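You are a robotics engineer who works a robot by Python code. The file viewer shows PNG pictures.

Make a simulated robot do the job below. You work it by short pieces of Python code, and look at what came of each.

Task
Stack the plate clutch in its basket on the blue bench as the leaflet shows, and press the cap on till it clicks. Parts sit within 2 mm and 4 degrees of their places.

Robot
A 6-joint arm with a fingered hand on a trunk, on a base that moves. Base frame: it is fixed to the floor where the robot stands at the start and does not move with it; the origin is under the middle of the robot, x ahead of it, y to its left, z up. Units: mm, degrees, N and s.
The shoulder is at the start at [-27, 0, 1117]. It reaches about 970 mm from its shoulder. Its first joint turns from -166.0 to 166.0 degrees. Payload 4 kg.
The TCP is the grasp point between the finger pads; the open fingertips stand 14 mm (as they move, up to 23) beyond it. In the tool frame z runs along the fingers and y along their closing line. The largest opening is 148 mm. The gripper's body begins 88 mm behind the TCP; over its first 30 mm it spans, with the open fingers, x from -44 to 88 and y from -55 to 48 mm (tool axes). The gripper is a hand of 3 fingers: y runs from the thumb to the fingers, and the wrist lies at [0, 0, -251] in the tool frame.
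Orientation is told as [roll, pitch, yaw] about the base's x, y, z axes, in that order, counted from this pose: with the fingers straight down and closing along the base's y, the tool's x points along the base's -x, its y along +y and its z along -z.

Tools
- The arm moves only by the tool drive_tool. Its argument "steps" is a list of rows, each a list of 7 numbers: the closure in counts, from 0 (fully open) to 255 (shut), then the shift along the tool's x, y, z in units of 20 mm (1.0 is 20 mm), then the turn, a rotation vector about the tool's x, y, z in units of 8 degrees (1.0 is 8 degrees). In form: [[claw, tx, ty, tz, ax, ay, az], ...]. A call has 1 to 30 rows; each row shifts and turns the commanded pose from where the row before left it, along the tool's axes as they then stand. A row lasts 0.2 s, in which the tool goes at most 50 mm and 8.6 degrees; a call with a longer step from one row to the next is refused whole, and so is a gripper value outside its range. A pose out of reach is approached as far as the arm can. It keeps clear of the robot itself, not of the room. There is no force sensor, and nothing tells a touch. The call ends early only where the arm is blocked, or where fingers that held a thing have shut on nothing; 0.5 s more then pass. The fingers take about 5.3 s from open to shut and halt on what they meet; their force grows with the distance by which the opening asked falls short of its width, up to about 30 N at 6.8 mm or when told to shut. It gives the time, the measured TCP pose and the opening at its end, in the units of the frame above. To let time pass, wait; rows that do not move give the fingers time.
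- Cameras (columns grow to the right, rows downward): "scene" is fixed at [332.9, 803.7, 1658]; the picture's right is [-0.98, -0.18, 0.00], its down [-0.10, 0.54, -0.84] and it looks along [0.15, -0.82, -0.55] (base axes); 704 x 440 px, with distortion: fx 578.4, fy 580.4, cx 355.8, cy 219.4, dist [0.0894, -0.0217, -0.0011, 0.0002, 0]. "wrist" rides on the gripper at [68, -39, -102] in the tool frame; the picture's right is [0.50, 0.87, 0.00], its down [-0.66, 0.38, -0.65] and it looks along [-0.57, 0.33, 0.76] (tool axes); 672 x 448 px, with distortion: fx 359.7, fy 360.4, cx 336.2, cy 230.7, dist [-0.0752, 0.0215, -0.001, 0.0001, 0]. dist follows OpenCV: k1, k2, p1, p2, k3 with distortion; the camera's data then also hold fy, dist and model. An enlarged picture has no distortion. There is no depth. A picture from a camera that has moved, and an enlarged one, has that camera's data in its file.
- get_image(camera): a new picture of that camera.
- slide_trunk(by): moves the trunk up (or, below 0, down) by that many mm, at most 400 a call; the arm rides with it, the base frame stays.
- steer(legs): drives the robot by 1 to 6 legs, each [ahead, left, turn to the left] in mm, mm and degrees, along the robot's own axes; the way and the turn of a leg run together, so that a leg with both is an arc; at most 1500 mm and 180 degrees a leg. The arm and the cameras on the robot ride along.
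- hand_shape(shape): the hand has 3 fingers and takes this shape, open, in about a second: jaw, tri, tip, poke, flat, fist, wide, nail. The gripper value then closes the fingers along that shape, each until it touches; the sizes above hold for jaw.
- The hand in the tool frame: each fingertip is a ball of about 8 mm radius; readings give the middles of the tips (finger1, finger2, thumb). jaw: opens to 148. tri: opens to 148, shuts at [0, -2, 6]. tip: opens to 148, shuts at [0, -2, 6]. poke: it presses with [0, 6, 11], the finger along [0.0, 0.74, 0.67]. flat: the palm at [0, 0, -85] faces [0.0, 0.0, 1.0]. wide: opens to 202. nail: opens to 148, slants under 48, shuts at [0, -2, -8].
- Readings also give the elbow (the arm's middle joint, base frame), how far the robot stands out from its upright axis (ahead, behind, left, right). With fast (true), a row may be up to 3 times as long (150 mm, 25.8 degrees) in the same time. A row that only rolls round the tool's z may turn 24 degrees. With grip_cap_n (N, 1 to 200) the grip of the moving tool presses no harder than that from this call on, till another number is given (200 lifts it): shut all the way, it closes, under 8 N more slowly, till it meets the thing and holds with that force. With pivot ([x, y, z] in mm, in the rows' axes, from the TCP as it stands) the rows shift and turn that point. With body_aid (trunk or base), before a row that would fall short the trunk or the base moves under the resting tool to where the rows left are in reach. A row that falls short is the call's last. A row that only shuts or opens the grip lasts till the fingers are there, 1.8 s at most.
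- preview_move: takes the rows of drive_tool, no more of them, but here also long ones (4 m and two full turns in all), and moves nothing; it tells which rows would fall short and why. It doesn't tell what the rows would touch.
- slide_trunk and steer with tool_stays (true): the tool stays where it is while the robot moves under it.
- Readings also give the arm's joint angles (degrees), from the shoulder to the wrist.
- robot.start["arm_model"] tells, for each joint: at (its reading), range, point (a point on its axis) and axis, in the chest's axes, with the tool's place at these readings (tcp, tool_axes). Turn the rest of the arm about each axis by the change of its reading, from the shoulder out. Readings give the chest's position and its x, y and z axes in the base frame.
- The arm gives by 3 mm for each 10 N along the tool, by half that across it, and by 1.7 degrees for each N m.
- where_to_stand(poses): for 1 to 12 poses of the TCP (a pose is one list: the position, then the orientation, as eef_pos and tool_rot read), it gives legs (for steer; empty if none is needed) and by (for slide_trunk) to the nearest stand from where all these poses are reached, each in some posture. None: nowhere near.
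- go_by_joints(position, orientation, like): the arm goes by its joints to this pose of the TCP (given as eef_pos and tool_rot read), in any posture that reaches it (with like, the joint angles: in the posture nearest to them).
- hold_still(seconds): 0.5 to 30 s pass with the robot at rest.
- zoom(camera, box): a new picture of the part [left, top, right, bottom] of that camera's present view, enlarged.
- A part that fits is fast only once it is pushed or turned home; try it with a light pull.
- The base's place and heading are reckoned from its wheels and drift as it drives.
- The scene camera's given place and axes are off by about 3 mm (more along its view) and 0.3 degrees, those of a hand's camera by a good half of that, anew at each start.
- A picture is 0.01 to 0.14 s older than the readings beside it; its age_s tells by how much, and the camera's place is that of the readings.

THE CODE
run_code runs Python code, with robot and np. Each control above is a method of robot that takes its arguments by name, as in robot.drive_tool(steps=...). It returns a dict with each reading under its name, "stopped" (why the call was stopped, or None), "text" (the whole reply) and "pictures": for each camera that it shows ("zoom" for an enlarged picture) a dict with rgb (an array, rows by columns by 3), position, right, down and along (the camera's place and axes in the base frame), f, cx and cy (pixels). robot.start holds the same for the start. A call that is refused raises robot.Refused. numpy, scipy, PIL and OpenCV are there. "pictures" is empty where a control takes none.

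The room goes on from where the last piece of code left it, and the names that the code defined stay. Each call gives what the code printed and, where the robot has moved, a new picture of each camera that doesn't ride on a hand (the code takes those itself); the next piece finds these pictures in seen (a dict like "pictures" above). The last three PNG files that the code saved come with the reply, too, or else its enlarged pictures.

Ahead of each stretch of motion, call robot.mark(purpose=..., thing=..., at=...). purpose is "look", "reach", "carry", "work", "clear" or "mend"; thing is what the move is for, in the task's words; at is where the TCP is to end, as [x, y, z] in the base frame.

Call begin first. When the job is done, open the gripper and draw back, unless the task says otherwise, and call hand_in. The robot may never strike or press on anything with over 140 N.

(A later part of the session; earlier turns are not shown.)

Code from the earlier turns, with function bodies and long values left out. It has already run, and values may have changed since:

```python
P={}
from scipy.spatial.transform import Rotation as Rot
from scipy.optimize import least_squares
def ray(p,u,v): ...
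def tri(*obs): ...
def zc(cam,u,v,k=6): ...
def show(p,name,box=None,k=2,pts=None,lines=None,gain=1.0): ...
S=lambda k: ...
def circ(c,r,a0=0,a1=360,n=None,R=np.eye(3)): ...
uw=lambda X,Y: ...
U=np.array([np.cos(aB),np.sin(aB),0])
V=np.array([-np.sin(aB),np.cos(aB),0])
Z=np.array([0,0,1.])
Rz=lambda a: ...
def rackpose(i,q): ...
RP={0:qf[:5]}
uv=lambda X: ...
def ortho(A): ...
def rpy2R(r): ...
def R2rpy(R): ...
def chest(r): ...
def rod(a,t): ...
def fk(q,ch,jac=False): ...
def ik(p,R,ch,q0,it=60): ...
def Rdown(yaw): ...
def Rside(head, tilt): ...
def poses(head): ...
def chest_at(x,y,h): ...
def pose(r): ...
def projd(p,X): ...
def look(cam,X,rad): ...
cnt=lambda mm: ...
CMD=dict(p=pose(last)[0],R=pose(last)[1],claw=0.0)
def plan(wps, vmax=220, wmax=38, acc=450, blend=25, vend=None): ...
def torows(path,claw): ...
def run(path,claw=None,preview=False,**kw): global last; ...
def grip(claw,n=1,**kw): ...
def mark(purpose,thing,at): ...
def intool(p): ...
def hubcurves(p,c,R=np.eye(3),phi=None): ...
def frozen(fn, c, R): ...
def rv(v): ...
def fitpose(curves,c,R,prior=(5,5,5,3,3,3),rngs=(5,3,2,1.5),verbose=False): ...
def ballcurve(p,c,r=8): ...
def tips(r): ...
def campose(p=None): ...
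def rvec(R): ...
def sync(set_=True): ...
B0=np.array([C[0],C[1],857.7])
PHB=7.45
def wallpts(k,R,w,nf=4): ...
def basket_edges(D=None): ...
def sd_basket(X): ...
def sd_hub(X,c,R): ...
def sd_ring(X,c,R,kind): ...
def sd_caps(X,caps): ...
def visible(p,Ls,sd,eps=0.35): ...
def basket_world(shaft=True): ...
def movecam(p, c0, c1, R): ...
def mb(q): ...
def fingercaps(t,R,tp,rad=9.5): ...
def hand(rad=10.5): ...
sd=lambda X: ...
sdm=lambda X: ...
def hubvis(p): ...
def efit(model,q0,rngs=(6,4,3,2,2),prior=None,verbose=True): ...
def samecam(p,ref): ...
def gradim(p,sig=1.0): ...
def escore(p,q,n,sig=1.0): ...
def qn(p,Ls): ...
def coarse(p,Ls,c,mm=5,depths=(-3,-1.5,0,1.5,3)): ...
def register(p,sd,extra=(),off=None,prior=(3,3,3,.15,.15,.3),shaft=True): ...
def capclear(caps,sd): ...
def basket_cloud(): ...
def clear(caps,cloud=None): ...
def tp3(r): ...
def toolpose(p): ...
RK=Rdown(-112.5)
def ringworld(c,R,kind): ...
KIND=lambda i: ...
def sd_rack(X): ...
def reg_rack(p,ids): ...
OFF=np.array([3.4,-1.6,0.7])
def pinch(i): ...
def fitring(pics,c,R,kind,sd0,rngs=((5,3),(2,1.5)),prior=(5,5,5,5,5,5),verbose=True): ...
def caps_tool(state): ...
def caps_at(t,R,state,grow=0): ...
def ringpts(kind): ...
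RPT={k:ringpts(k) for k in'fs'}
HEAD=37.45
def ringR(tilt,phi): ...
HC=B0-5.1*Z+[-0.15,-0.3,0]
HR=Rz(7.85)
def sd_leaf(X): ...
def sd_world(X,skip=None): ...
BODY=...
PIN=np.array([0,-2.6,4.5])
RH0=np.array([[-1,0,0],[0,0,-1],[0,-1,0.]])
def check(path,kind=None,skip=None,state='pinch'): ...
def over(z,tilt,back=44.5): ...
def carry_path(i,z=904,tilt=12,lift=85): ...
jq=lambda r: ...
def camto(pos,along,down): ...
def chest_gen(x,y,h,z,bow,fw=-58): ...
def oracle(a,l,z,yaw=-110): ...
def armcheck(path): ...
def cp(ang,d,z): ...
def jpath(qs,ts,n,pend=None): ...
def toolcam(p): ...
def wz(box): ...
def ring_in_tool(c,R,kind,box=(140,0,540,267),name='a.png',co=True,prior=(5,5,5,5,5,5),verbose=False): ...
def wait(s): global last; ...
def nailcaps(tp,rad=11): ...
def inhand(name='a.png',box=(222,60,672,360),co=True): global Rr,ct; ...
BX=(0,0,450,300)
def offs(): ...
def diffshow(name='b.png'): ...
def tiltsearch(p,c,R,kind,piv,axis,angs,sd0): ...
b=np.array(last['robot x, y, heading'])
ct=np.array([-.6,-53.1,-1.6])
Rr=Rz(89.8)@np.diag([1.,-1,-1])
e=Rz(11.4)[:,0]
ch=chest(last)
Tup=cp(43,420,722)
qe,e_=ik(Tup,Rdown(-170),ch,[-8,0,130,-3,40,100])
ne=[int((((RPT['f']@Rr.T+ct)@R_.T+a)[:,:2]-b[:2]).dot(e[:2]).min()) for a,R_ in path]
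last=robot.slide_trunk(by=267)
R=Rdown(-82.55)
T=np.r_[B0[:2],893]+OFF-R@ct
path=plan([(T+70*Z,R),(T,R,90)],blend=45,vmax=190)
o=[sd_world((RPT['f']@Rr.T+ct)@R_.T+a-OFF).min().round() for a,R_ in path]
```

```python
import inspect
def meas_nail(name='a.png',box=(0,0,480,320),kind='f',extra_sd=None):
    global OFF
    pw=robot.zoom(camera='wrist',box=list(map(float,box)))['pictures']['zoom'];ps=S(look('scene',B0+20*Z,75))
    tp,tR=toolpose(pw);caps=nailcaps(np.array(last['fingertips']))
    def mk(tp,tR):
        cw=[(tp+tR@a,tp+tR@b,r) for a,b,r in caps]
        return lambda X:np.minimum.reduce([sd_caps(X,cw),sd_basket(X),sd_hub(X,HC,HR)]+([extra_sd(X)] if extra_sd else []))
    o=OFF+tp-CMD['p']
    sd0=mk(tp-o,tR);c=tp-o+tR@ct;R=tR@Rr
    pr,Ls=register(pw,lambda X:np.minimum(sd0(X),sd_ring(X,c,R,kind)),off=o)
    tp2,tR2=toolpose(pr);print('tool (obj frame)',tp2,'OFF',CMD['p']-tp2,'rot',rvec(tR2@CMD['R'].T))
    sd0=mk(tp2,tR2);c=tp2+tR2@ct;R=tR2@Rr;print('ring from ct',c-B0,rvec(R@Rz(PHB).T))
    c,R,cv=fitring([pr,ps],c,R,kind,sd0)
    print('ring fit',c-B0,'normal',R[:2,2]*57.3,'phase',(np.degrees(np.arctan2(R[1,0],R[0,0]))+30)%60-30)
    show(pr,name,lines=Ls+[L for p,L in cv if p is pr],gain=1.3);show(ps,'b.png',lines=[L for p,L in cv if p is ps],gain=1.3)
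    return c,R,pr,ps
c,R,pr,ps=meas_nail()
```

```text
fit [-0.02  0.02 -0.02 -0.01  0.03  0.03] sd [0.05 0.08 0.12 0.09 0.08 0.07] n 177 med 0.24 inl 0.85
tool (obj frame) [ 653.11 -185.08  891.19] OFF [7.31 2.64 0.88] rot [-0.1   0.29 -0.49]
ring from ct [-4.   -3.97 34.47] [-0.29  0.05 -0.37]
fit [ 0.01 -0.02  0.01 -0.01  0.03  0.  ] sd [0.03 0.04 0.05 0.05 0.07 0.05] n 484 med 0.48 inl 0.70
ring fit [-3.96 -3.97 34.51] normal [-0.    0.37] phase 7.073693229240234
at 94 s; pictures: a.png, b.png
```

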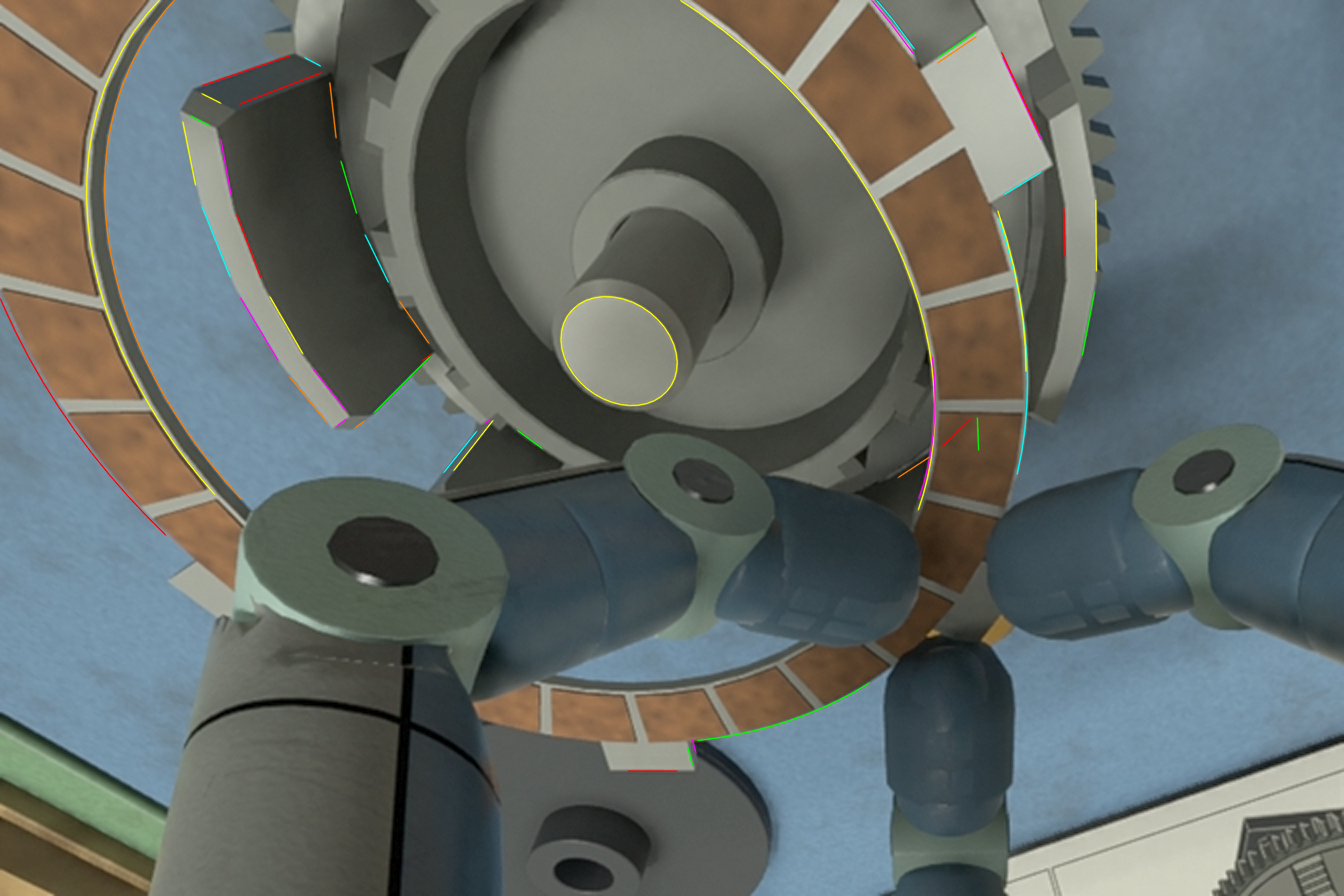

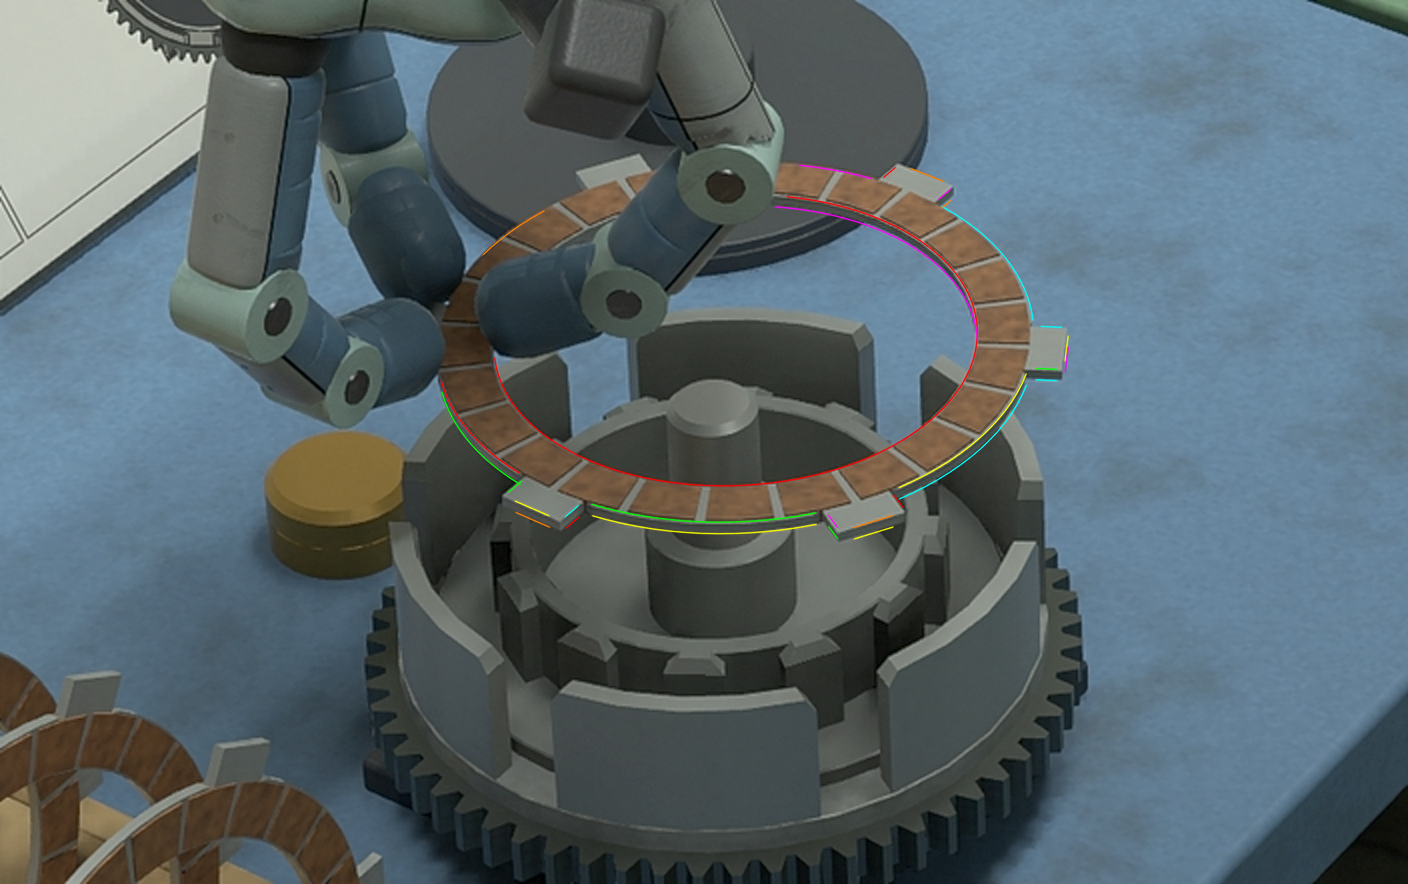

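```python
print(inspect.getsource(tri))
tp,tR=toolpose(pr)
for nm,a,b in (('tJ3',(703,480),(623,303)),('tJ2',(383,551),(725,186)),('f1J3',(1204,471),(357,386))):
    X=tri([pr,ps],[uw(*a),uw(*b)]) if len(inspect.signature(tri).parameters)==2 else tri(pr,uw(*a),ps,uw(*b))
    print(nm,X)
    X0=X[0] if isinstance(X,tuple) else X
    print('  tool',(X0-tp)@tR)
print(ps['f'],np.linalg.norm(ps['position']-B0),ps['rgb'].shape)
```

```text
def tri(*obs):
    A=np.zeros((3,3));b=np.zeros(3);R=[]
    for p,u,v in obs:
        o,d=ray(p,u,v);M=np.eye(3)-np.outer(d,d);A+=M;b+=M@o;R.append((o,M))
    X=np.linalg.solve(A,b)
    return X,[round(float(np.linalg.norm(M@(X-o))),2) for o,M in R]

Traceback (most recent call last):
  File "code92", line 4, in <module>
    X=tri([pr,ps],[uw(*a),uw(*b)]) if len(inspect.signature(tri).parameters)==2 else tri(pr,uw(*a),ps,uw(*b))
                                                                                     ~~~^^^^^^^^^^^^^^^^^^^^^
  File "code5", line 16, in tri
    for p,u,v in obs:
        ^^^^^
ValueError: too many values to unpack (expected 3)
at 94 s; pictures: none, as the robot has not moved
```

```python
JJ={}
for nm,a,b in (('tJ3',(703,480),(623,303)),('tJ2',(383,551),(725,186)),('f1J3',(1204,471),(357,386))):
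    X,e=tri((pr,*uw(*a)),(ps,*uw(*b)));JJ[nm]=(X-tp)@tR;print(nm,X,e,'tool',JJ[nm])
print(ps['f'],np.linalg.norm(ps['position']-B0),ps['rgb'].shape, 2*ps['f']/((JJ['tJ3']@tR.T+tp-ps['position'])@ps['along']))
# thumb underside silhouette in its own plane (tool x=0)
for q in [(490,345),(520,357),(560,345),(590,332),(610,336),(635,337),(660,322),(668,295),(690,272),(718,235),(740,222),(770,200)]:
    o,d=ray(ps,*uw(*q));n=tR[:,0]
    print(q,[((o+d*((tp+x*n-o)@n)/(d@n)-tp)@tR).round(1) for x in (0,JJ['tJ3'][0])])
```

```text
tJ3 [ 617.91 -180.91  906.72] [0.21, 0.21] tool [  8.39 -34.52 -15.36]
tJ2 [ 598.36 -182.47  934.37] [0.12, 0.12] tool [  9.18 -54.26 -42.91]
f1J3 [ 659.21 -149.43  905.29] [0.11, 0.11] tool [ 34.63  10.3  -14.19]
3475.4 1303.096485999943 (442, 704, 3) 5.492119984056265
(490, 345) [array([-0. , -7.7,  1.6]), array([ 8.4, -9.3, -4.7])]
(520, 357) [array([ -0. , -13.1,   4.2]), array([  8.4, -14.7,  -2.2])]
(560, 345) [array([ -0. , -20.7,   1.1]), array([  8.4, -22.2,  -5.2])]
(590, 332) [array([ -0. , -26.5,  -2.2]), array([  8.4, -27.9,  -8.4])]
(610, 336) [array([ -0. , -30.1,  -1.4]), array([  8.4, -31.5,  -7.7])]
(635, 337) [array([  0. , -34.8,  -1.4]), array([  8.4, -36.1,  -7.7])]
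(660, 322) [array([  0. , -39.6,  -5. ]), array([  8.4, -40.9, -11.3])]
(668, 295) [array([ -0. , -41.3, -11.2]), array([  8.4, -42.6, -17.4])]
(690, 272) [array([  0. , -45.6, -16.6]), array([  8.4, -46.9, -22.8])]
(718, 235) [array([ -0. , -51.1, -25.2]), array([  8.4, -52.4, -31.3])]
(740, 222) [array([ -0. , -55.3, -28.3]), array([  8.4, -56.5, -34.4])]
(770, 200) [array([  0. , -60.9, -33.4]), array([  8.4, -62.1, -39.5])]
at 94 s; pictures: none, as the robot has not moved
```

```python
ct=(c-tp)@tR;Rr=tR.T@R
OFF=CMD['p']-tp;ROFF=CMD['R']@tR.T
e0=Rz(PHB)[:,0];e1=Rz(PHB)[:,1]
k60=round((np.degrees(np.arctan2(R[1,0],R[0,0]))-PHB)/60)
Rg=rv(4*e1)@Rz(PHB+60*k60)
print('far side up',(Rg@Rz(-60*k60)@np.array([-54,0,0]))[2])
tRg=Rg@Rr.T;tpg=B0-tRg@ct;tpg[2]=864.5
J3=JJ['tJ3']*[0,1,1];J2=JJ['tJ2']*[0,1,1]
sh=np.vstack([circ(B0+23.1*Z,6.95),circ(B0+21.6*Z,8.45),circ(B0+18*Z,8.45)])
print('thumb clearance',sd_caps(sh,[(tpg+tRg@J3,tpg+tRg@J2,8.5)]).min(),tpg)
goal=(tpg+OFF,ROFF@tRg)
mark('carry','first friction plate',goal[0])
mid=goal[0]+[0,0,14]
run(plan([(mid,Rot.from_matrix([CMD['R'],goal[1]]).mean().as_matrix()),goal],vmax=30,wmax=10,blend=6))
c,R,pr,ps=meas_nail()
```

```text
far side up 3.766849582182767
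thumb clearance 2.8490076077659143 [ 656.83 -180.78  864.5 ]
rows 5 t 95.0 pos [ 662.7 -178.9  865.6] err [-1.43 -0.77  0.22] rot err [-0.26  0.01 -0.21] open 10.1 [[11.7, 7.3, -6.6], [-13.2, 6.9, -6.9], [0.1, -14.1, -8.2]]
fit [-0.    0.01  0.02  0.01 -0.    0.01] sd [0.04 0.05 0.09 0.09 0.08 0.05] n 128 med 0.25 inl 0.79
tool (obj frame) [ 657.28 -181.54  864.86] OFF [6.86 3.4  0.51] rot [-0.28  0.1  -0.46]
ring from ct [ 0.44 -0.77 11.71] [-0.7   3.78  0.03]
fit [-0.   -0.01 -0.01  0.08 -0.06  0.01] sd [0.03 0.04 0.05 0.06 0.07 0.05] n 478 med 0.47 inl 0.69
ring fit [ 0.63 -0.77 11.68] normal [3.79 0.6 ] phase 7.491047518245395
at 95 s; pictures: scene, a.png, b.png
```

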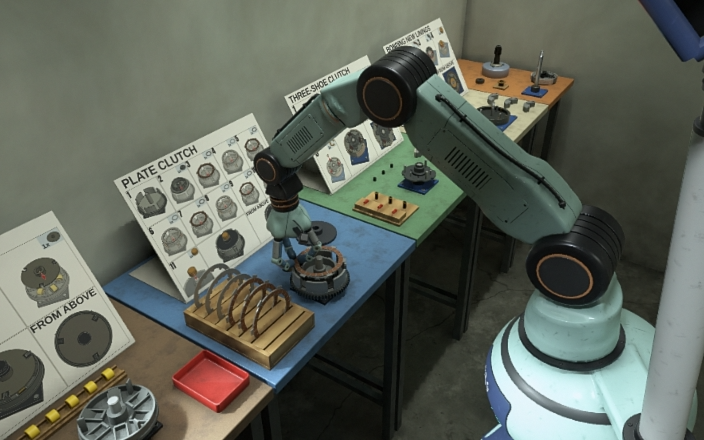

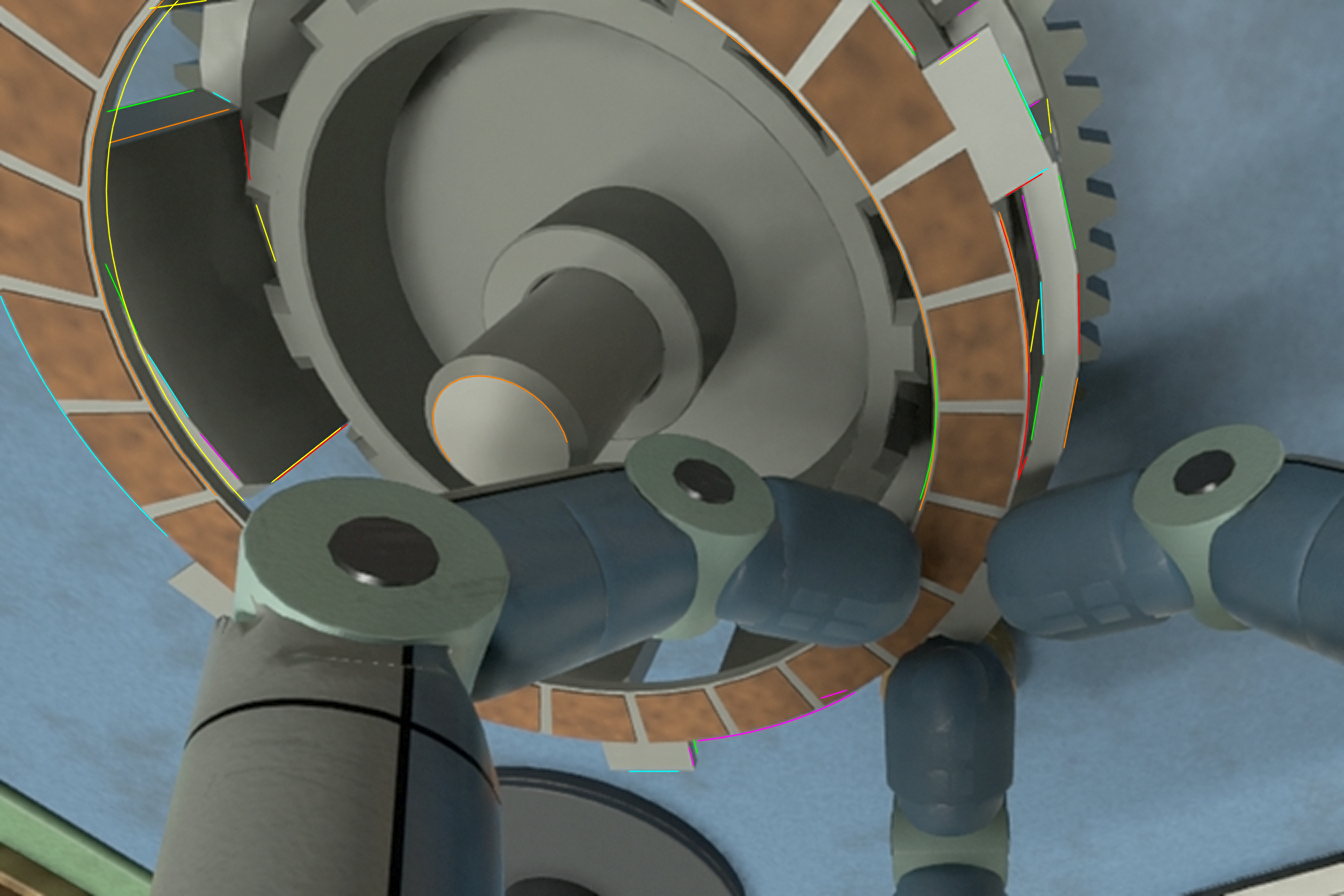

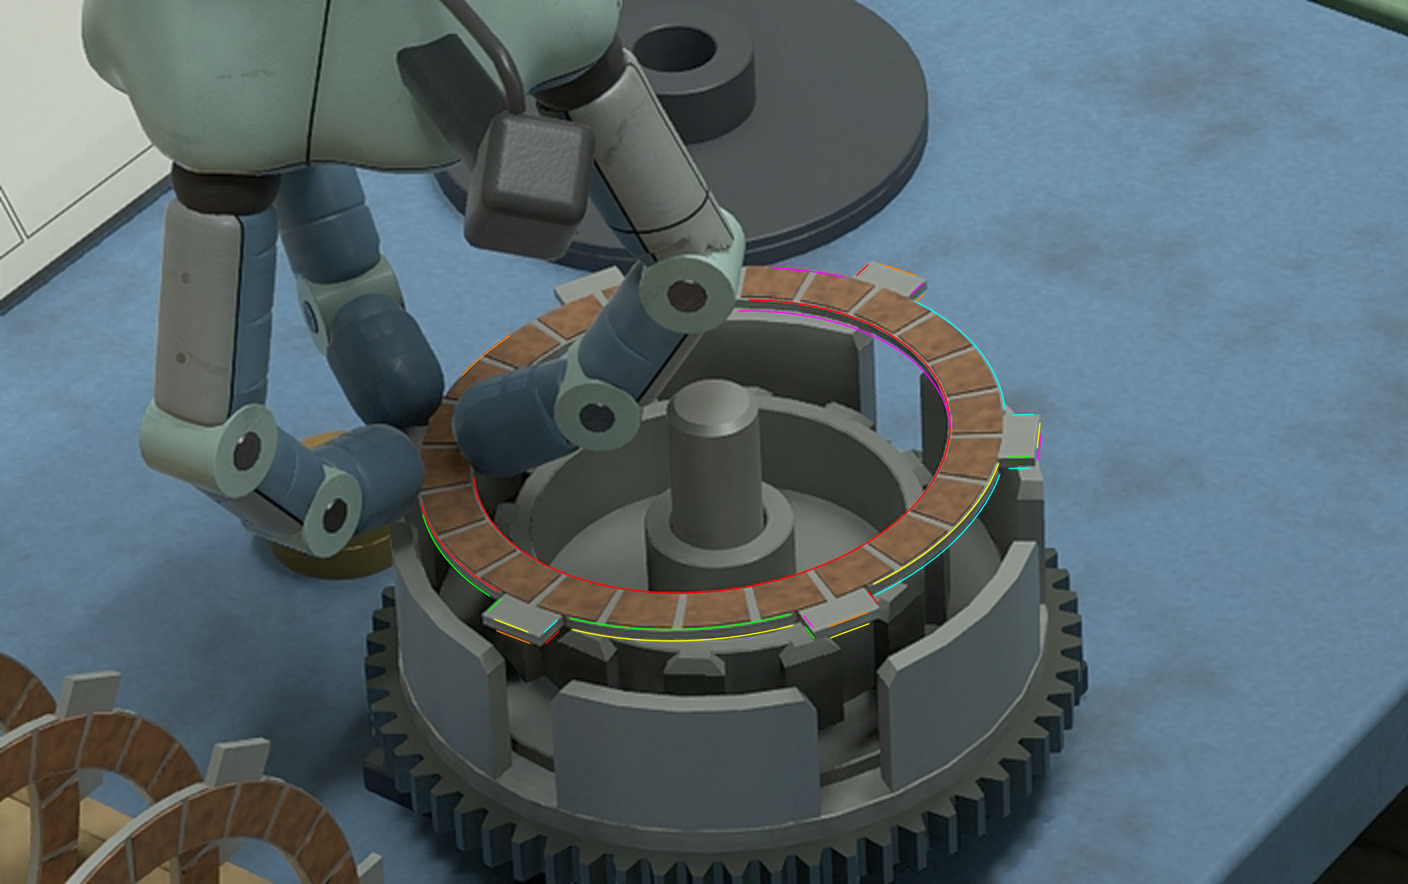

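```python
g=CMD['p']+[-0.6,0.77,-1.5]
mark('carry','first friction plate',g)
run([(g,CMD['R'])])
c,R,pr,ps=meas_nail()
print(cnt(18),cnt(20))
if np.hypot(*(c-B0)[:2])<0.6:
    mark('clear','first friction plate',CMD['p'])
    grip(cnt(19))
    pw=robot.zoom(camera='wrist',box=[0,0,480,320])['pictures']['zoom'];ps=S(look('scene',B0+20*Z,75))
    show(pw,'a.png',gain=1.3);show(ps,'b.png',gain=1.3)
```

```text
rows 1 t 95.7 pos [ 661.7 -177.2  865.3] err [-1.83  0.16  1.42] rot err [-0.35 -0.11 -0.31] open 10.1 [[11.7, 7.3, -6.6], [-13.2, 6.9, -6.9], [0.1, -14.1, -8.2]]
fit [-0.    0.03  0.03  0.    0.02  0.01] sd [0.04 0.06 0.09 0.09 0.08 0.05] n 140 med 0.27 inl 0.65
tool (obj frame) [ 655.73 -180.15  863.84] OFF [7.81 2.79 0.04] rot [-0.27  0.05 -0.54]
ring from ct [-1.13  0.69 10.64] [-0.69  3.73 -0.05]
fit [-0.    0.   -0.02  0.06 -0.03 -0.02] sd [0.03 0.04 0.05 0.05 0.07 0.05] n 470 med 0.45 inl 0.70
ring fit [-0.98  0.69 10.45] normal [3.73 0.65] phase 7.368605894626924
223.98648648648648 220.54054054054055
at 96 s; pictures: scene, a.png, b.png
```

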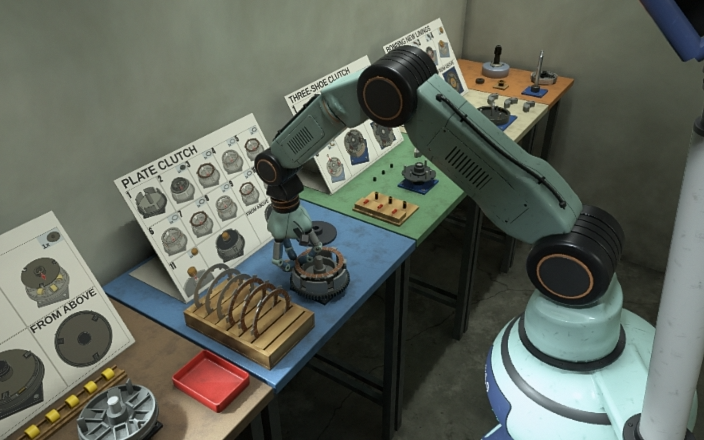

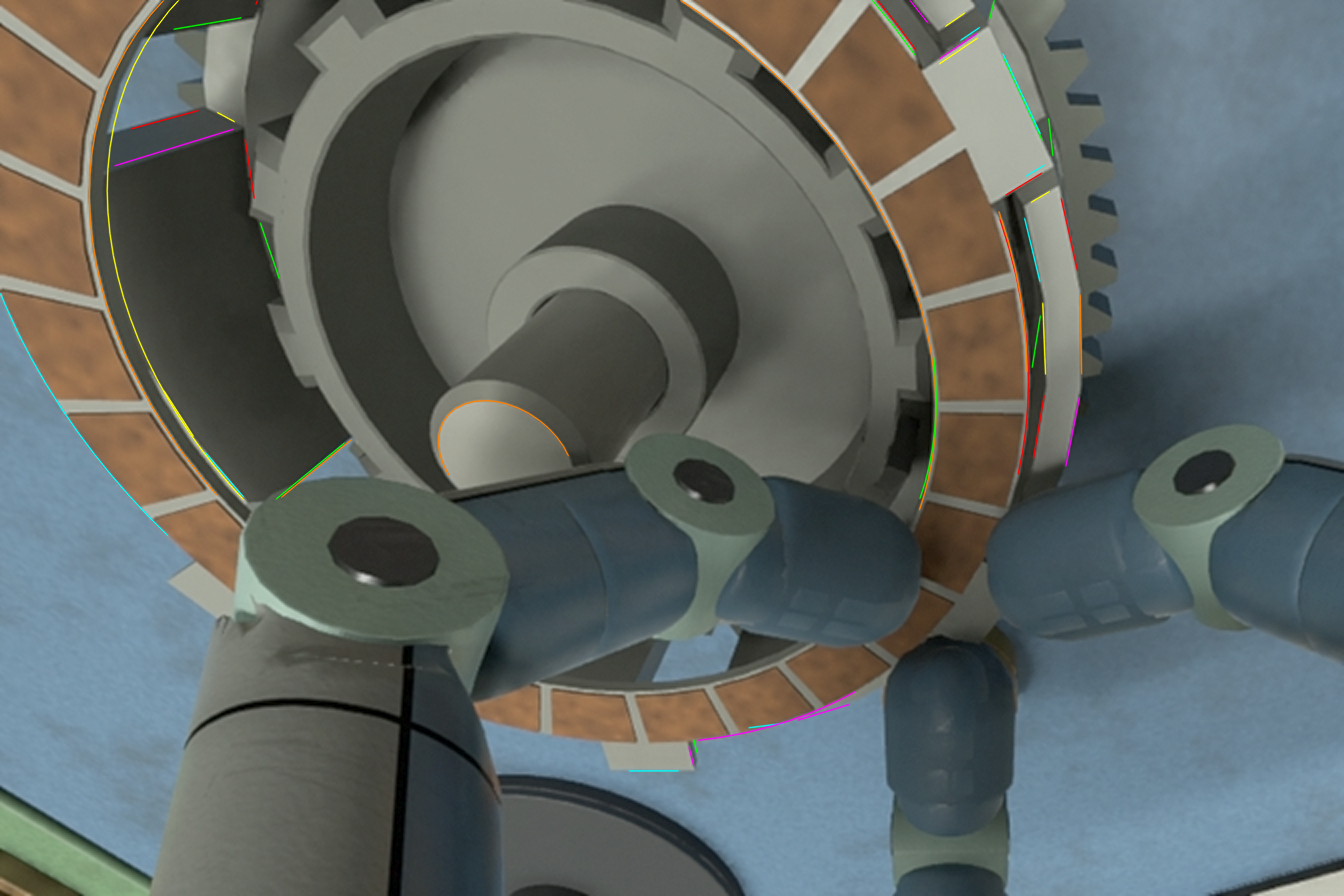

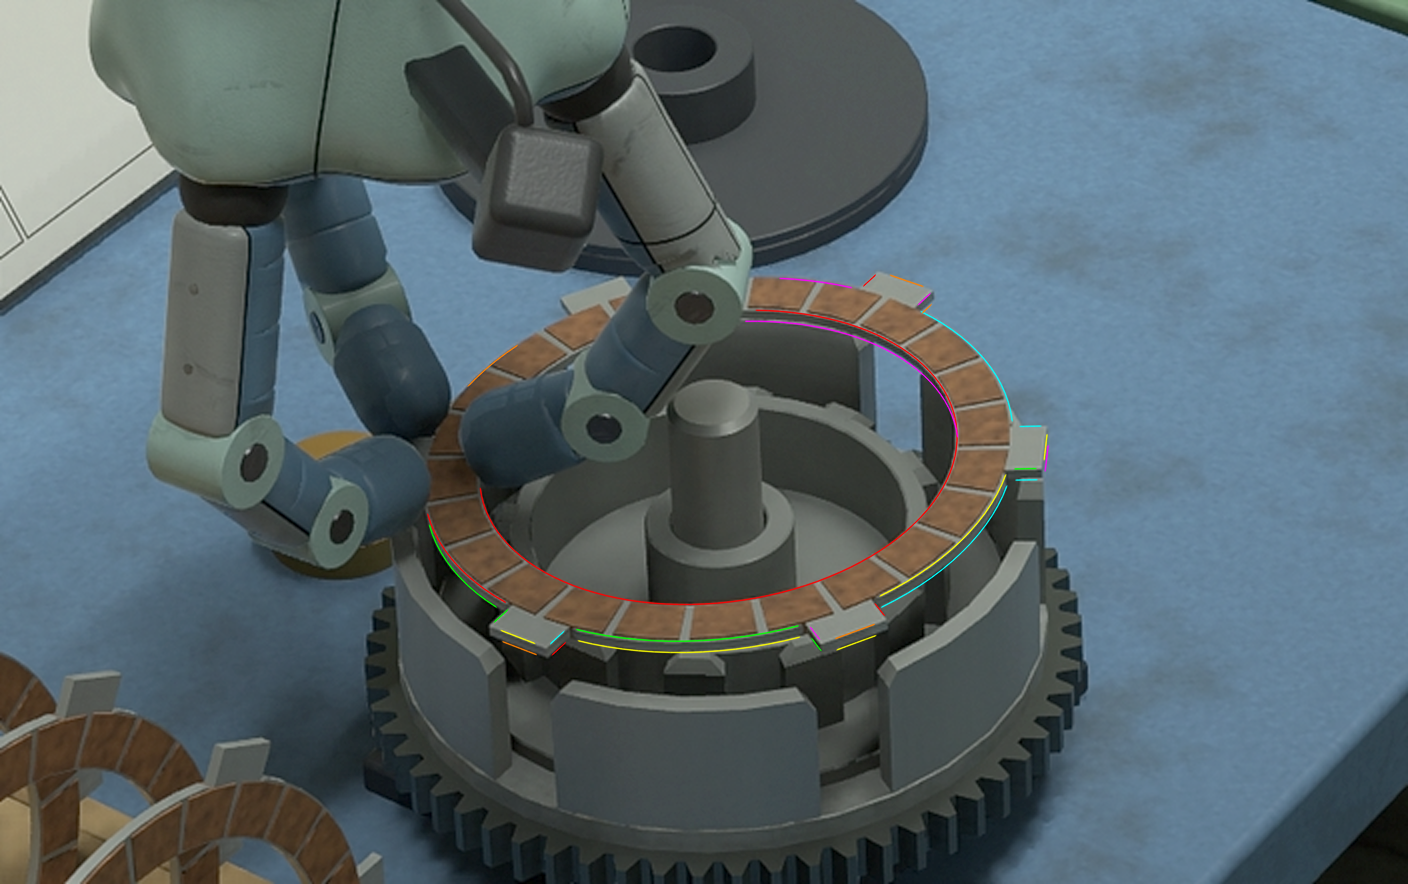

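```python
g=CMD['p']+[0.65,-0.4,0]
mark('carry','first friction plate',g)
run([(g,CMD['R'])])
c,R,pr,ps=meas_nail()
if np.hypot(*(c-B0)[:2])<0.9:
    mark('clear','first friction plate',CMD['p'])
    grip(cnt(19))
    pw=robot.zoom(camera='wrist',box=[0,0,480,320])['pictures']['zoom'];ps=S(look('scene',B0+20*Z,75))
    show(pw,'a.png',gain=1.3);show(ps,'b.png',gain=1.3)
```

```text
rows 1 t 96.2 pos [ 663.4 -179.2  864.1] err [-0.78 -1.44  0.22] rot err [-0.35 -0.11 -0.31] open 10.1 [[11.7, 7.3, -6.6], [-13.2, 6.9, -6.9], [0.1, -14.1, -8.2]]
fit [ 0.    0.01  0.01 -0.01  0.01  0.  ] sd [0.03 0.06 0.1  0.09 0.08 0.04] n 133 med 0.27 inl 0.73
tool (obj frame) [ 656.8  -180.03  863.75] OFF [7.38 2.27 0.13] rot [-0.18  0.02 -0.52]
ring from ct [-0.05  0.78 10.5 ] [-0.59  3.7  -0.03]
fit [-0.    0.02 -0.    0.1  -0.03 -0.01] sd [0.03 0.04 0.05 0.05 0.07 0.05] n 474 med 0.40 inl 0.72
ring fit [ 0.12  0.78 10.41] normal [3.72 0.54] phase 7.423544877678218
rows 1 t 97.2 pos [ 663.6 -179.1  864.4] err [-0.58 -1.34  0.52] rot err [-0.36 -0.01 -0.31] open 17.8 [[16.6, 8.4, -6.9], [-16.1, 8.7, -6.9], [-0.4, -17.2, -8.4]]
at 97 s; pictures: scene, a.png, b.png
```

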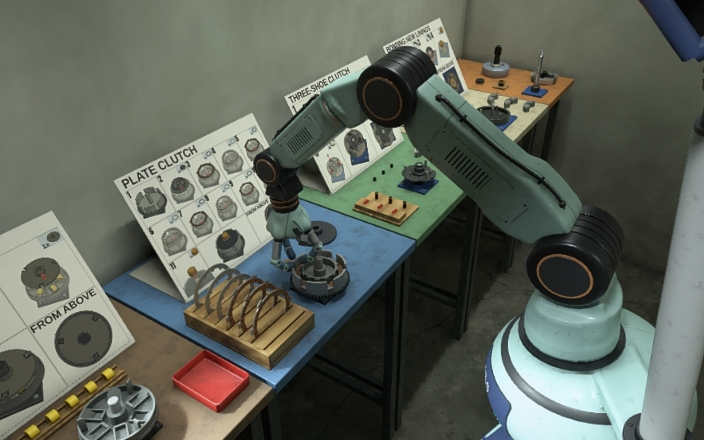

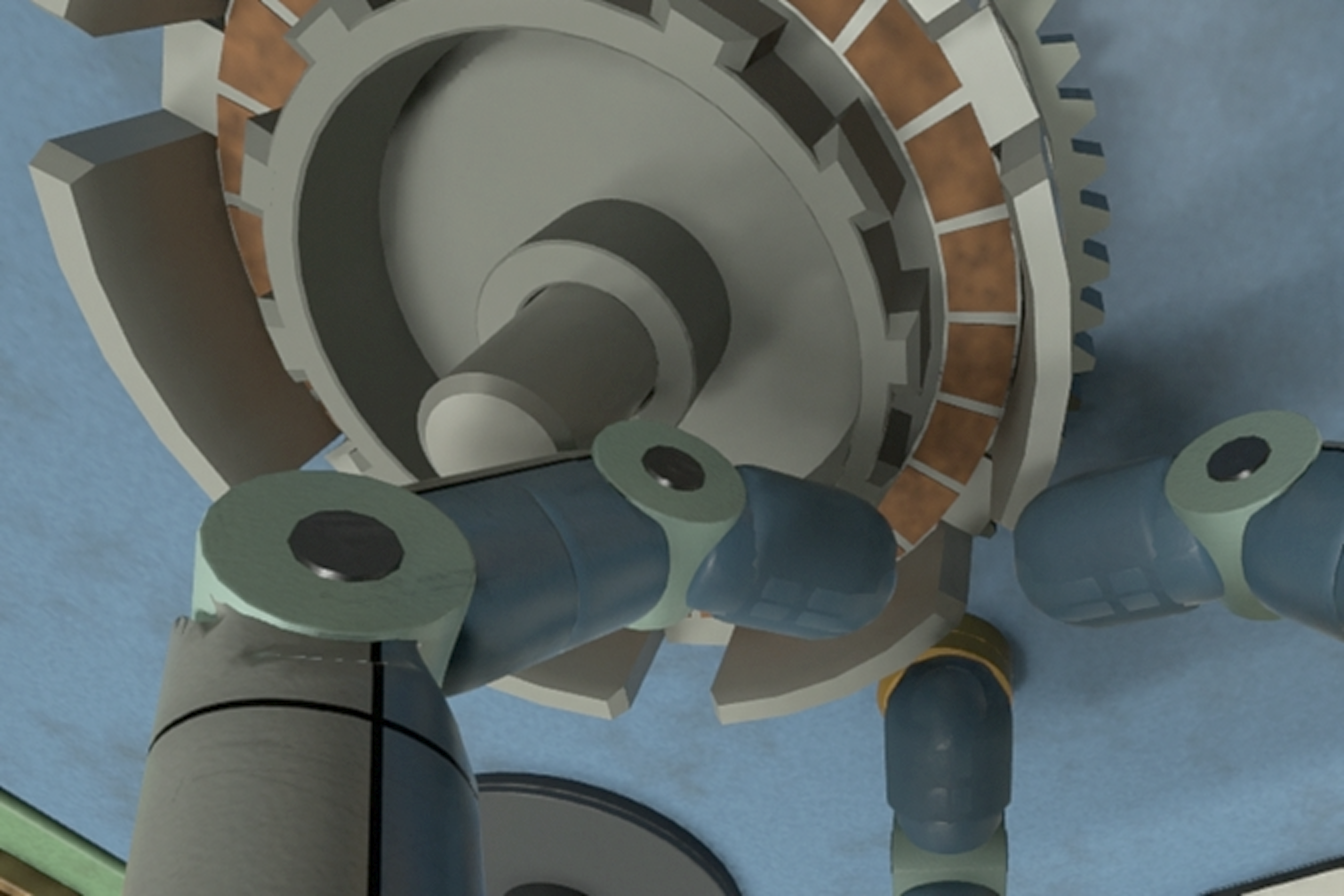

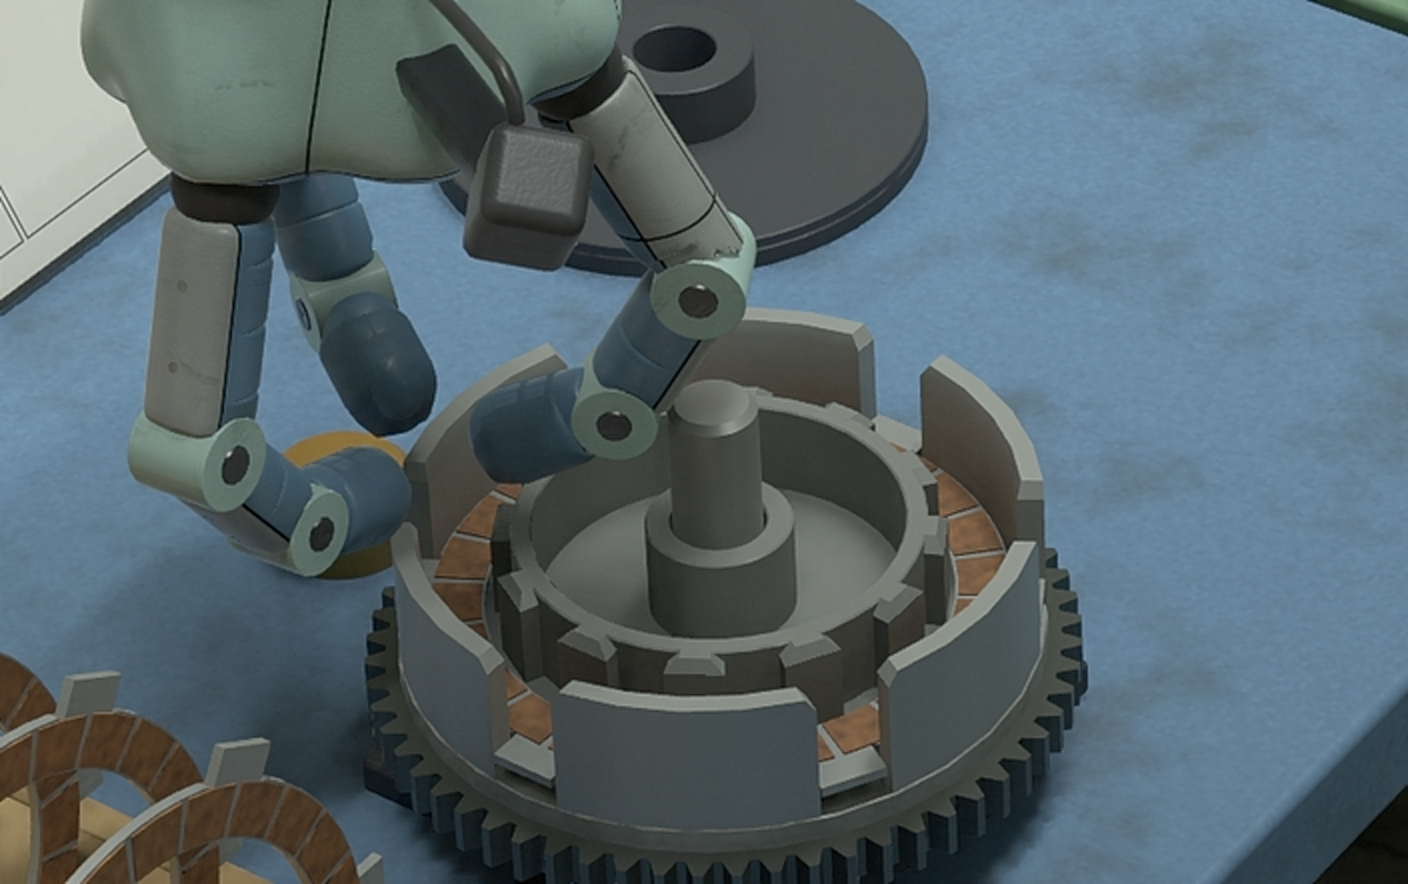

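```python
tp,tR=toolpose(pr);cw=[(tp+tR@a,tp+tR@b,r) for a,b,r in nailcaps(np.array(last['fingertips']))]
sd0=lambda X:np.minimum.reduce([sd_caps(X,cw),sd_basket(X),sd_hub(X,HC,HR)])
c=np.r_[B0[:2],835.1];R=Rz(PHB)
pr,Ls=register(samecam(pw,pr),lambda X:np.minimum(sd0(X),sd_ring(X,c,R,'f')),off=np.zeros(3))
c,R,cv=fitring([pr,ps],c,R,'f',sd0);print(c-[*B0[:2],0],rvec(R@Rz(PHB).T))
STACK=[(c,R,'f')]
print(RP);print([ (j['range']) for j in robot.start['arm_model']['joints']] if 'joints' in robot.start['arm_model'] else robot.start['arm_model'])
```

```text
fit [-0.01  0.03  0.04  0.05  0.01 -0.01] sd [0.03 0.05 0.07 0.08 0.06 0.04] n 213 med 0.25 inl 0.83
fit [-0.05 -0.06 -0.04 -0.03 -0.09  0.03] sd [0.04 0.05 0.09 0.1  0.11 0.05] n 252 med 0.33 inl 0.83
[  0.34  -0.51 834.67] [ 0.11  0.11 -0.01]
{0: array([  0.27,   0.49, 863.63,   0.23,   0.11]), 1: array([  0.54,   0.39, 863.4 ,   0.27,   0.06]), 2: array([  0.63,   0.43, 863.57,   0.44,   0.08]), 3: array([  0.67,   0.49, 863.59,   0.38,   0.13]), 4: array([  0.8 ,   0.33, 860.85,   0.37,  -7.53,  53.84,  43.96,  39.98,   3.28,   1.67]), 5: array([  0.8 ,   0.39, 860.94,   0.28,  -7.41,  53.76,  44.01,  40.04,   3.17,   1.85]), 6: array([  0.8 ,   0.45, 860.88,   0.32,  -7.39,  53.74,  44.01,  40.04,   3.18,   1.84])}
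{'at': [65.13, 4.9, 0.0, 98.78, 7.68, 73.03, -157.16], 'range': [[-164.0, 164.0], [-84.0, 118.0], [0.0, 0.0], [2.0, 147.0], [-164.0, 164.0], [-115.0, 115.0], [-172.0, 172.0]], 'point': [[30.0, 0.0, -167.5], [30.0, 0.0, 0.0], [34.0, -8.7, 111.9], [59.4, -63.4, 369.8], [108.4, -169.1, 380.6], [204.4, -376.2, 324.9], [214.2, -376.2, 255.6]], 'axis': [[0.0, 0.0, -1.0], [0.9073, 0.4205, 0.0], [0.0, 0.0, 0.0], [0.9073, 0.4205, 0.0], [0.4086, -0.8815, -0.2366], [0.9124, 0.3881, 0.1298], [0.1409, 0.0, -0.99]], 'slides': [False, False, False, False, False, False, False], 'tcp': [239.7, -376.2, 76.8], 'tool_axes': [[-0.99, 0.0001, -0.1409], [0.0001, 1.0, 0.0], [0.1409, 0.0, -0.99]]}
at 97 s; pictures: none, as the robot has not moved
```

```python
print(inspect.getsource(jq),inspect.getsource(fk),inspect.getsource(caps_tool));print(BODY,PIN,RH0,HEAD)
ch=chest(last);q0=jq(last);print(q0)
for i in (1,4,6):
    print(i,ik(pinch(i),RK,ch,q0))
q4=ik(pinch(4),RK,ch,q0)[0]
for head in (-112.55,-82.55,-52.55,-22.55,7.45,37.45,67.45,97.45):
    h=Rz(head)[:,0];T=np.r_[B0[:2],880]-50*h+OFF
    for nm,R in(('thumb up',Rside(head,15)),('thumb down',Rside(head,15)@Rz(180))):
        sols=set()
        for a4 in(-120,-40,40,120):
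            for a5 in(-60,60):
                for a6 in(-120,0,120):
                    q,e=ik(T,R,ch,np.r_[q4[:3],a4,a5,a6])
                    if e<.1: q=(q+180)%360-180;sols.add(tuple(q.round(0)))
        print(head,nm,[list(map(int,s)) for s in sols if s[2]>0 and abs(s[0])<100][:4])
print(ik(np.array([663,-384,815])+OFF,Rdown(-112),ch,q0))
```

```text
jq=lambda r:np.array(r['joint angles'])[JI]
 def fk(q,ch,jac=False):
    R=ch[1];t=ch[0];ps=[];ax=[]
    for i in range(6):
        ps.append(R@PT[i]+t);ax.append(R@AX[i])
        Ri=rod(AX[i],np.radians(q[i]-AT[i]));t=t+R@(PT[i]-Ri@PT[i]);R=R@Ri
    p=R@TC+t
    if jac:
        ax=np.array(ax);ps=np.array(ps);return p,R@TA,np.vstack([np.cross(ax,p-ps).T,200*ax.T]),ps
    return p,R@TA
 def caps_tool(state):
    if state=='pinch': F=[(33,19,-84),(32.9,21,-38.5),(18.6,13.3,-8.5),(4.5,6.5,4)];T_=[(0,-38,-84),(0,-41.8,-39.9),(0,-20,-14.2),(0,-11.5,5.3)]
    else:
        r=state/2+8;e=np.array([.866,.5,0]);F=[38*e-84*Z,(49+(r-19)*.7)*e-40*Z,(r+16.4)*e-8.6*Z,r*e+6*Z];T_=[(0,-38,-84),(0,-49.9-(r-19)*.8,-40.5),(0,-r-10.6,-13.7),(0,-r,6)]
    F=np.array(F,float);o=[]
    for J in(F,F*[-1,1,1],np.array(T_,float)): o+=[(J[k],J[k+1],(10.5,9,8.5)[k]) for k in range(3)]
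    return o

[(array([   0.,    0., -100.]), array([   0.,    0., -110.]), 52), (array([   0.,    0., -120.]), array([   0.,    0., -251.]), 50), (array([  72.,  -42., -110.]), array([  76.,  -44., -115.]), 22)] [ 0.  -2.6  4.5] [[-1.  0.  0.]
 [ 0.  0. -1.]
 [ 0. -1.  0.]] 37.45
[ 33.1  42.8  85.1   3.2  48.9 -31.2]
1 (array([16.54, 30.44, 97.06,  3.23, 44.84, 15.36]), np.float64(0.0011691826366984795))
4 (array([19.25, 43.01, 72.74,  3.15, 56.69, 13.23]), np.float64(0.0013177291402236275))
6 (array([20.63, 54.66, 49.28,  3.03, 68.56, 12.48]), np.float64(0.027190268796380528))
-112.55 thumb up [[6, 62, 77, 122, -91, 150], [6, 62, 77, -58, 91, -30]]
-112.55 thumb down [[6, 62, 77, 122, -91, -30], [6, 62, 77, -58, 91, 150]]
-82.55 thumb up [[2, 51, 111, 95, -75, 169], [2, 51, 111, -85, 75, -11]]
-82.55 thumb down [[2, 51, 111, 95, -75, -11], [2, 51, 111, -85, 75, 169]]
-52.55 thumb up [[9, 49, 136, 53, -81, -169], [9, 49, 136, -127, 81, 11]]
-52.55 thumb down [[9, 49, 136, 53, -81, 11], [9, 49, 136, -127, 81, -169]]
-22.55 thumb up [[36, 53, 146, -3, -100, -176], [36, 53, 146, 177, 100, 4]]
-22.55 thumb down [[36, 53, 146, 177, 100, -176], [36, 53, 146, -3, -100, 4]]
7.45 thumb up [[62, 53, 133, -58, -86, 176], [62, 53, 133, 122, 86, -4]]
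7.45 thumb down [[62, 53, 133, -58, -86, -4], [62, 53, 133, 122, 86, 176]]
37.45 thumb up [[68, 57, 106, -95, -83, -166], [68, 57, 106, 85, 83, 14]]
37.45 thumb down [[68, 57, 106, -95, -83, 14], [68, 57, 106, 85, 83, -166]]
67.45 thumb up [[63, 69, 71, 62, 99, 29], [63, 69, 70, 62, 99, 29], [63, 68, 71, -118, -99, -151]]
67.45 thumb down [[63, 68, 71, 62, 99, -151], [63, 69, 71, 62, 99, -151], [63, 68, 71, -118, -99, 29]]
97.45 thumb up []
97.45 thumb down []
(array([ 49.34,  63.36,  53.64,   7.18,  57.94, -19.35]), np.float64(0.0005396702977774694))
at 97 s; pictures: none, as the robot has not moved
```

```python
def pinchpose(i,roll=0,rt=54.0,y0=3.4):
    c,_=rackpose(i,RP[i]);d=np.cos(np.radians(roll))*Z+np.sin(np.radians(roll))*V
    return c+rt*d+y0*U,np.stack([np.cross(U,-d),U,-d],1)
def Rlid(head,tilt): return Rside(head,tilt)@Rz(180)
print(rvec(pinchpose(4)[1]@RK.T),rvec(Rlid(-22.5,90)@RK.T))
c4,R4=rackpose(4,RP[4]);print('teeth angles from top toward +V',sorted(np.round([np.degrees(np.arctan2((R4@Rz(30*k))[:,0]@V,(R4@Rz(30*k))[2,0])) for k in range(12)],1)))
def lidpose(head,tilt,zfar,rfar=52):
    R=Rlid(head,tilt);far=np.r_[B0[:2],zfar]+rfar*Rz(head)[:,0]
    return far-R@np.array([0,-3.4,108]),R
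t4,A4=pinchpose(4,7.5)
q=ik(t4+OFF,A4,ch,q0)[0];print(q)
for head in(7.45,-22.55):
    qq=q.copy()
    for tilt in(90,80,70,60,50,40,30,20,15):
        h=-22.5+(head+22.5)*min(1,max(0,(70-tilt)/30))
        t,R=lidpose(h,tilt,868 if tilt>30 else 845+(tilt-15));qq,e=ik(t+OFF,R,ch,np.r_[qq[:3],0,-20 if tilt<60 else 20,0]);print(head,tilt,h,qq.round(0),round(e,2))
```

```text
[ 0.  0. -0.] [-0. -0.  0.]
teeth angles from top toward +V [np.float64(-157.5), np.float64(-127.5), np.float64(-97.5), np.float64(-67.5), np.float64(-37.5), np.float64(-7.5), np.float64(22.5), np.float64(52.5), np.float64(82.5), np.float64(112.5), np.float64(142.5), np.float64(172.5)]
[15.7  44.98 69.15 -5.68 60.63 21.33]
7.45 90 -22.5 [37. 33. 84.  6. 57. -6.] 0.0
7.45 80 -22.5 [38. 25. 99.  8. 40. -9.] 0.01
7.45 70 -22.5 [ 38.  19. 113.  16.  23. -16.] 0.0
7.45 60 -12.516666666666667 [ 41.  16. 124.  73.  14. -85.] 0.01
7.45 50 -2.533333333333335 [ 48.  18. 131. -67. -28.  41.] 0.01
7.45 40 7.449999999999999 [ 56.  26. 133. -66. -47.  23.] 0.02
7.45 30 7.449999999999999 [ 59.  35. 136. -59. -63.   9.] 0.01
7.45 20 7.449999999999999 [ 62.  47. 134. -58. -79.  -1.] 0.0
7.45 15 7.449999999999999 [ 63.  54. 132. -58. -86.  -5.] 0.01
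-22.55 90 -22.5 [37. 33. 84.  6. 57. -6.] 0.0
-22.55 80 -22.5 [38. 25. 99.  8. 40. -9.] 0.01
-22.55 70 -22.5 [ 38.  19. 113.  16.  23. -16.] 0.0
-22.55 60 -22.516666666666666 [ 38.  16. 125.  64.   7. -65.] 0.04
-22.55 50 -22.533333333333335 [ 38.  16. 135. -20. -18.  20.] 0.0
-22.55 40 -22.55 [ 38.  20. 143.  -9. -40.   9.] 0.01
-22.55 30 -22.55 [ 38.  31. 148.  -6. -66.   5.] 0.0
-22.55 20 -22.55 [ 37.  46. 147.  -4. -90.   4.] 0.04
-22.55 15 -22.55 [  36.   54.  145.   -3. -101.    4.] 0.0
at 97 s; pictures: none, as the robot has not moved
```

```python
FAR=np.array([0,-3.4,108.])
def lidarc(head,tilt1,z1,z0=880,rfar=52,n=40):
    tA,RA=lidpose(-22.5,90,z0,rfar);tB,RB=lidpose(head,tilt1,z1,rfar)
    qa=ik(tA+OFF,RA,ch,[37,33,84,6,57,-6])[0];qb=ik(tB+OFF,RB,ch,[62,47,134,-58,-79,-1])[0]
    o=[];q=qa.copy()
    for s in np.linspace(0,1,n+1):
        w=qa[3:]+(qb[3:]-qa[3:])*[min(1,s*1.0),s,s]
        def f(x):
            p,R=fk(np.r_[x[:3],w[:2],x[3]],ch);h=np.cross(R[:,0],Z);h/=np.linalg.norm(h)
            return np.r_[p+R@FAR-OFF-(np.r_[B0[:2],z0+(z1-z0)*s]+rfar*h),300*R[2,0],0.3*(x[3]-w[2])*max(0,1-4*s)]
        x=least_squares(f,np.r_[q[:3],q[5]]).x;q=np.r_[x[:3],w[:2],x[3]];o.append((*fk(q,ch),q))
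    return o
def desc(R):
    h=np.cross(R[:,0],Z);return np.degrees([np.arctan2(h[1],h[0]),np.arctan2(-R[2,2],R[:,2]@h),np.arcsin(R[2,0])]).round(1)
arc=lidarc(7.45,20,866)
for p,R,q in arc[::3]: print((p-OFF).round(0),desc(R),q.round(0))
pre=[(CMD['p']+90*Z,CMD['R']),(t4+OFF+40*Z,A4),(t4+OFF,A4),(t4+OFF+70*Z,A4)]
run(pre+[(p,R) for p,R,q in arc[::2]],preview=True)
```

```text
[ 655. -209.  988.] [-22.5  90.   -0. ] [38. 32. 83.  6. 59. -6.]
[ 627. -225.  987.] [-59.9  83.3  -0.7] [38. 26. 93.  1. 48. 33.]
[ 621. -214.  984.] [-56.7  76.9  -0.1] [ 36.  22. 102.  -4.  38.  36.]
[ 617. -204.  980.] [-49.5  71.1  -0. ] [ 35.  19. 110.  -9.  28.  35.]
[ 612. -195.  976.] [-42.4  65.8  -0. ] [ 34.  17. 117. -13.  18.  33.]
[ 606. -190.  971.] [-35.7  61.   -0. ] [ 34.  15. 123. -18.   7.  32.]
[ 600. -186.  966.] [-29.1  56.5  -0. ] [ 36.  14. 128. -23.  -3.  30.]
[ 594. -184.  960.] [-22.9  52.4  -0. ] [ 38.  15. 133. -28. -13.  28.]
[ 588. -183.  954.] [-16.9  48.3   0. ] [ 41.  16. 136. -33. -23.  25.]
[ 582. -184.  948.] [-11.3  44.2   0. ] [ 45.  19. 138. -37. -34.  21.]
[ 575. -185.  941.] [-6.1 39.7  0. ] [ 49.  22. 140. -42. -44.  17.]
[ 569. -187.  933.] [-1.4 34.8  0. ] [ 54.  27. 140. -47. -54.  12.]
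[ 564. -190.  923.] [ 2.8 29.1 -0. ] [ 58.  34. 139. -52. -64.   7.]
[ 558. -193.  911.] [ 6.4 22.5 -0. ] [ 61.  41. 137. -57. -75.   2.]
25 every row is in reach
fingertips at the last pose, as now bent (base frame): [[556.0, -177.0, 918.0], [561.0, -208.0, 919.0], [549.0, -194.0, 895.0]]
at 97 s; pictures: scene
```

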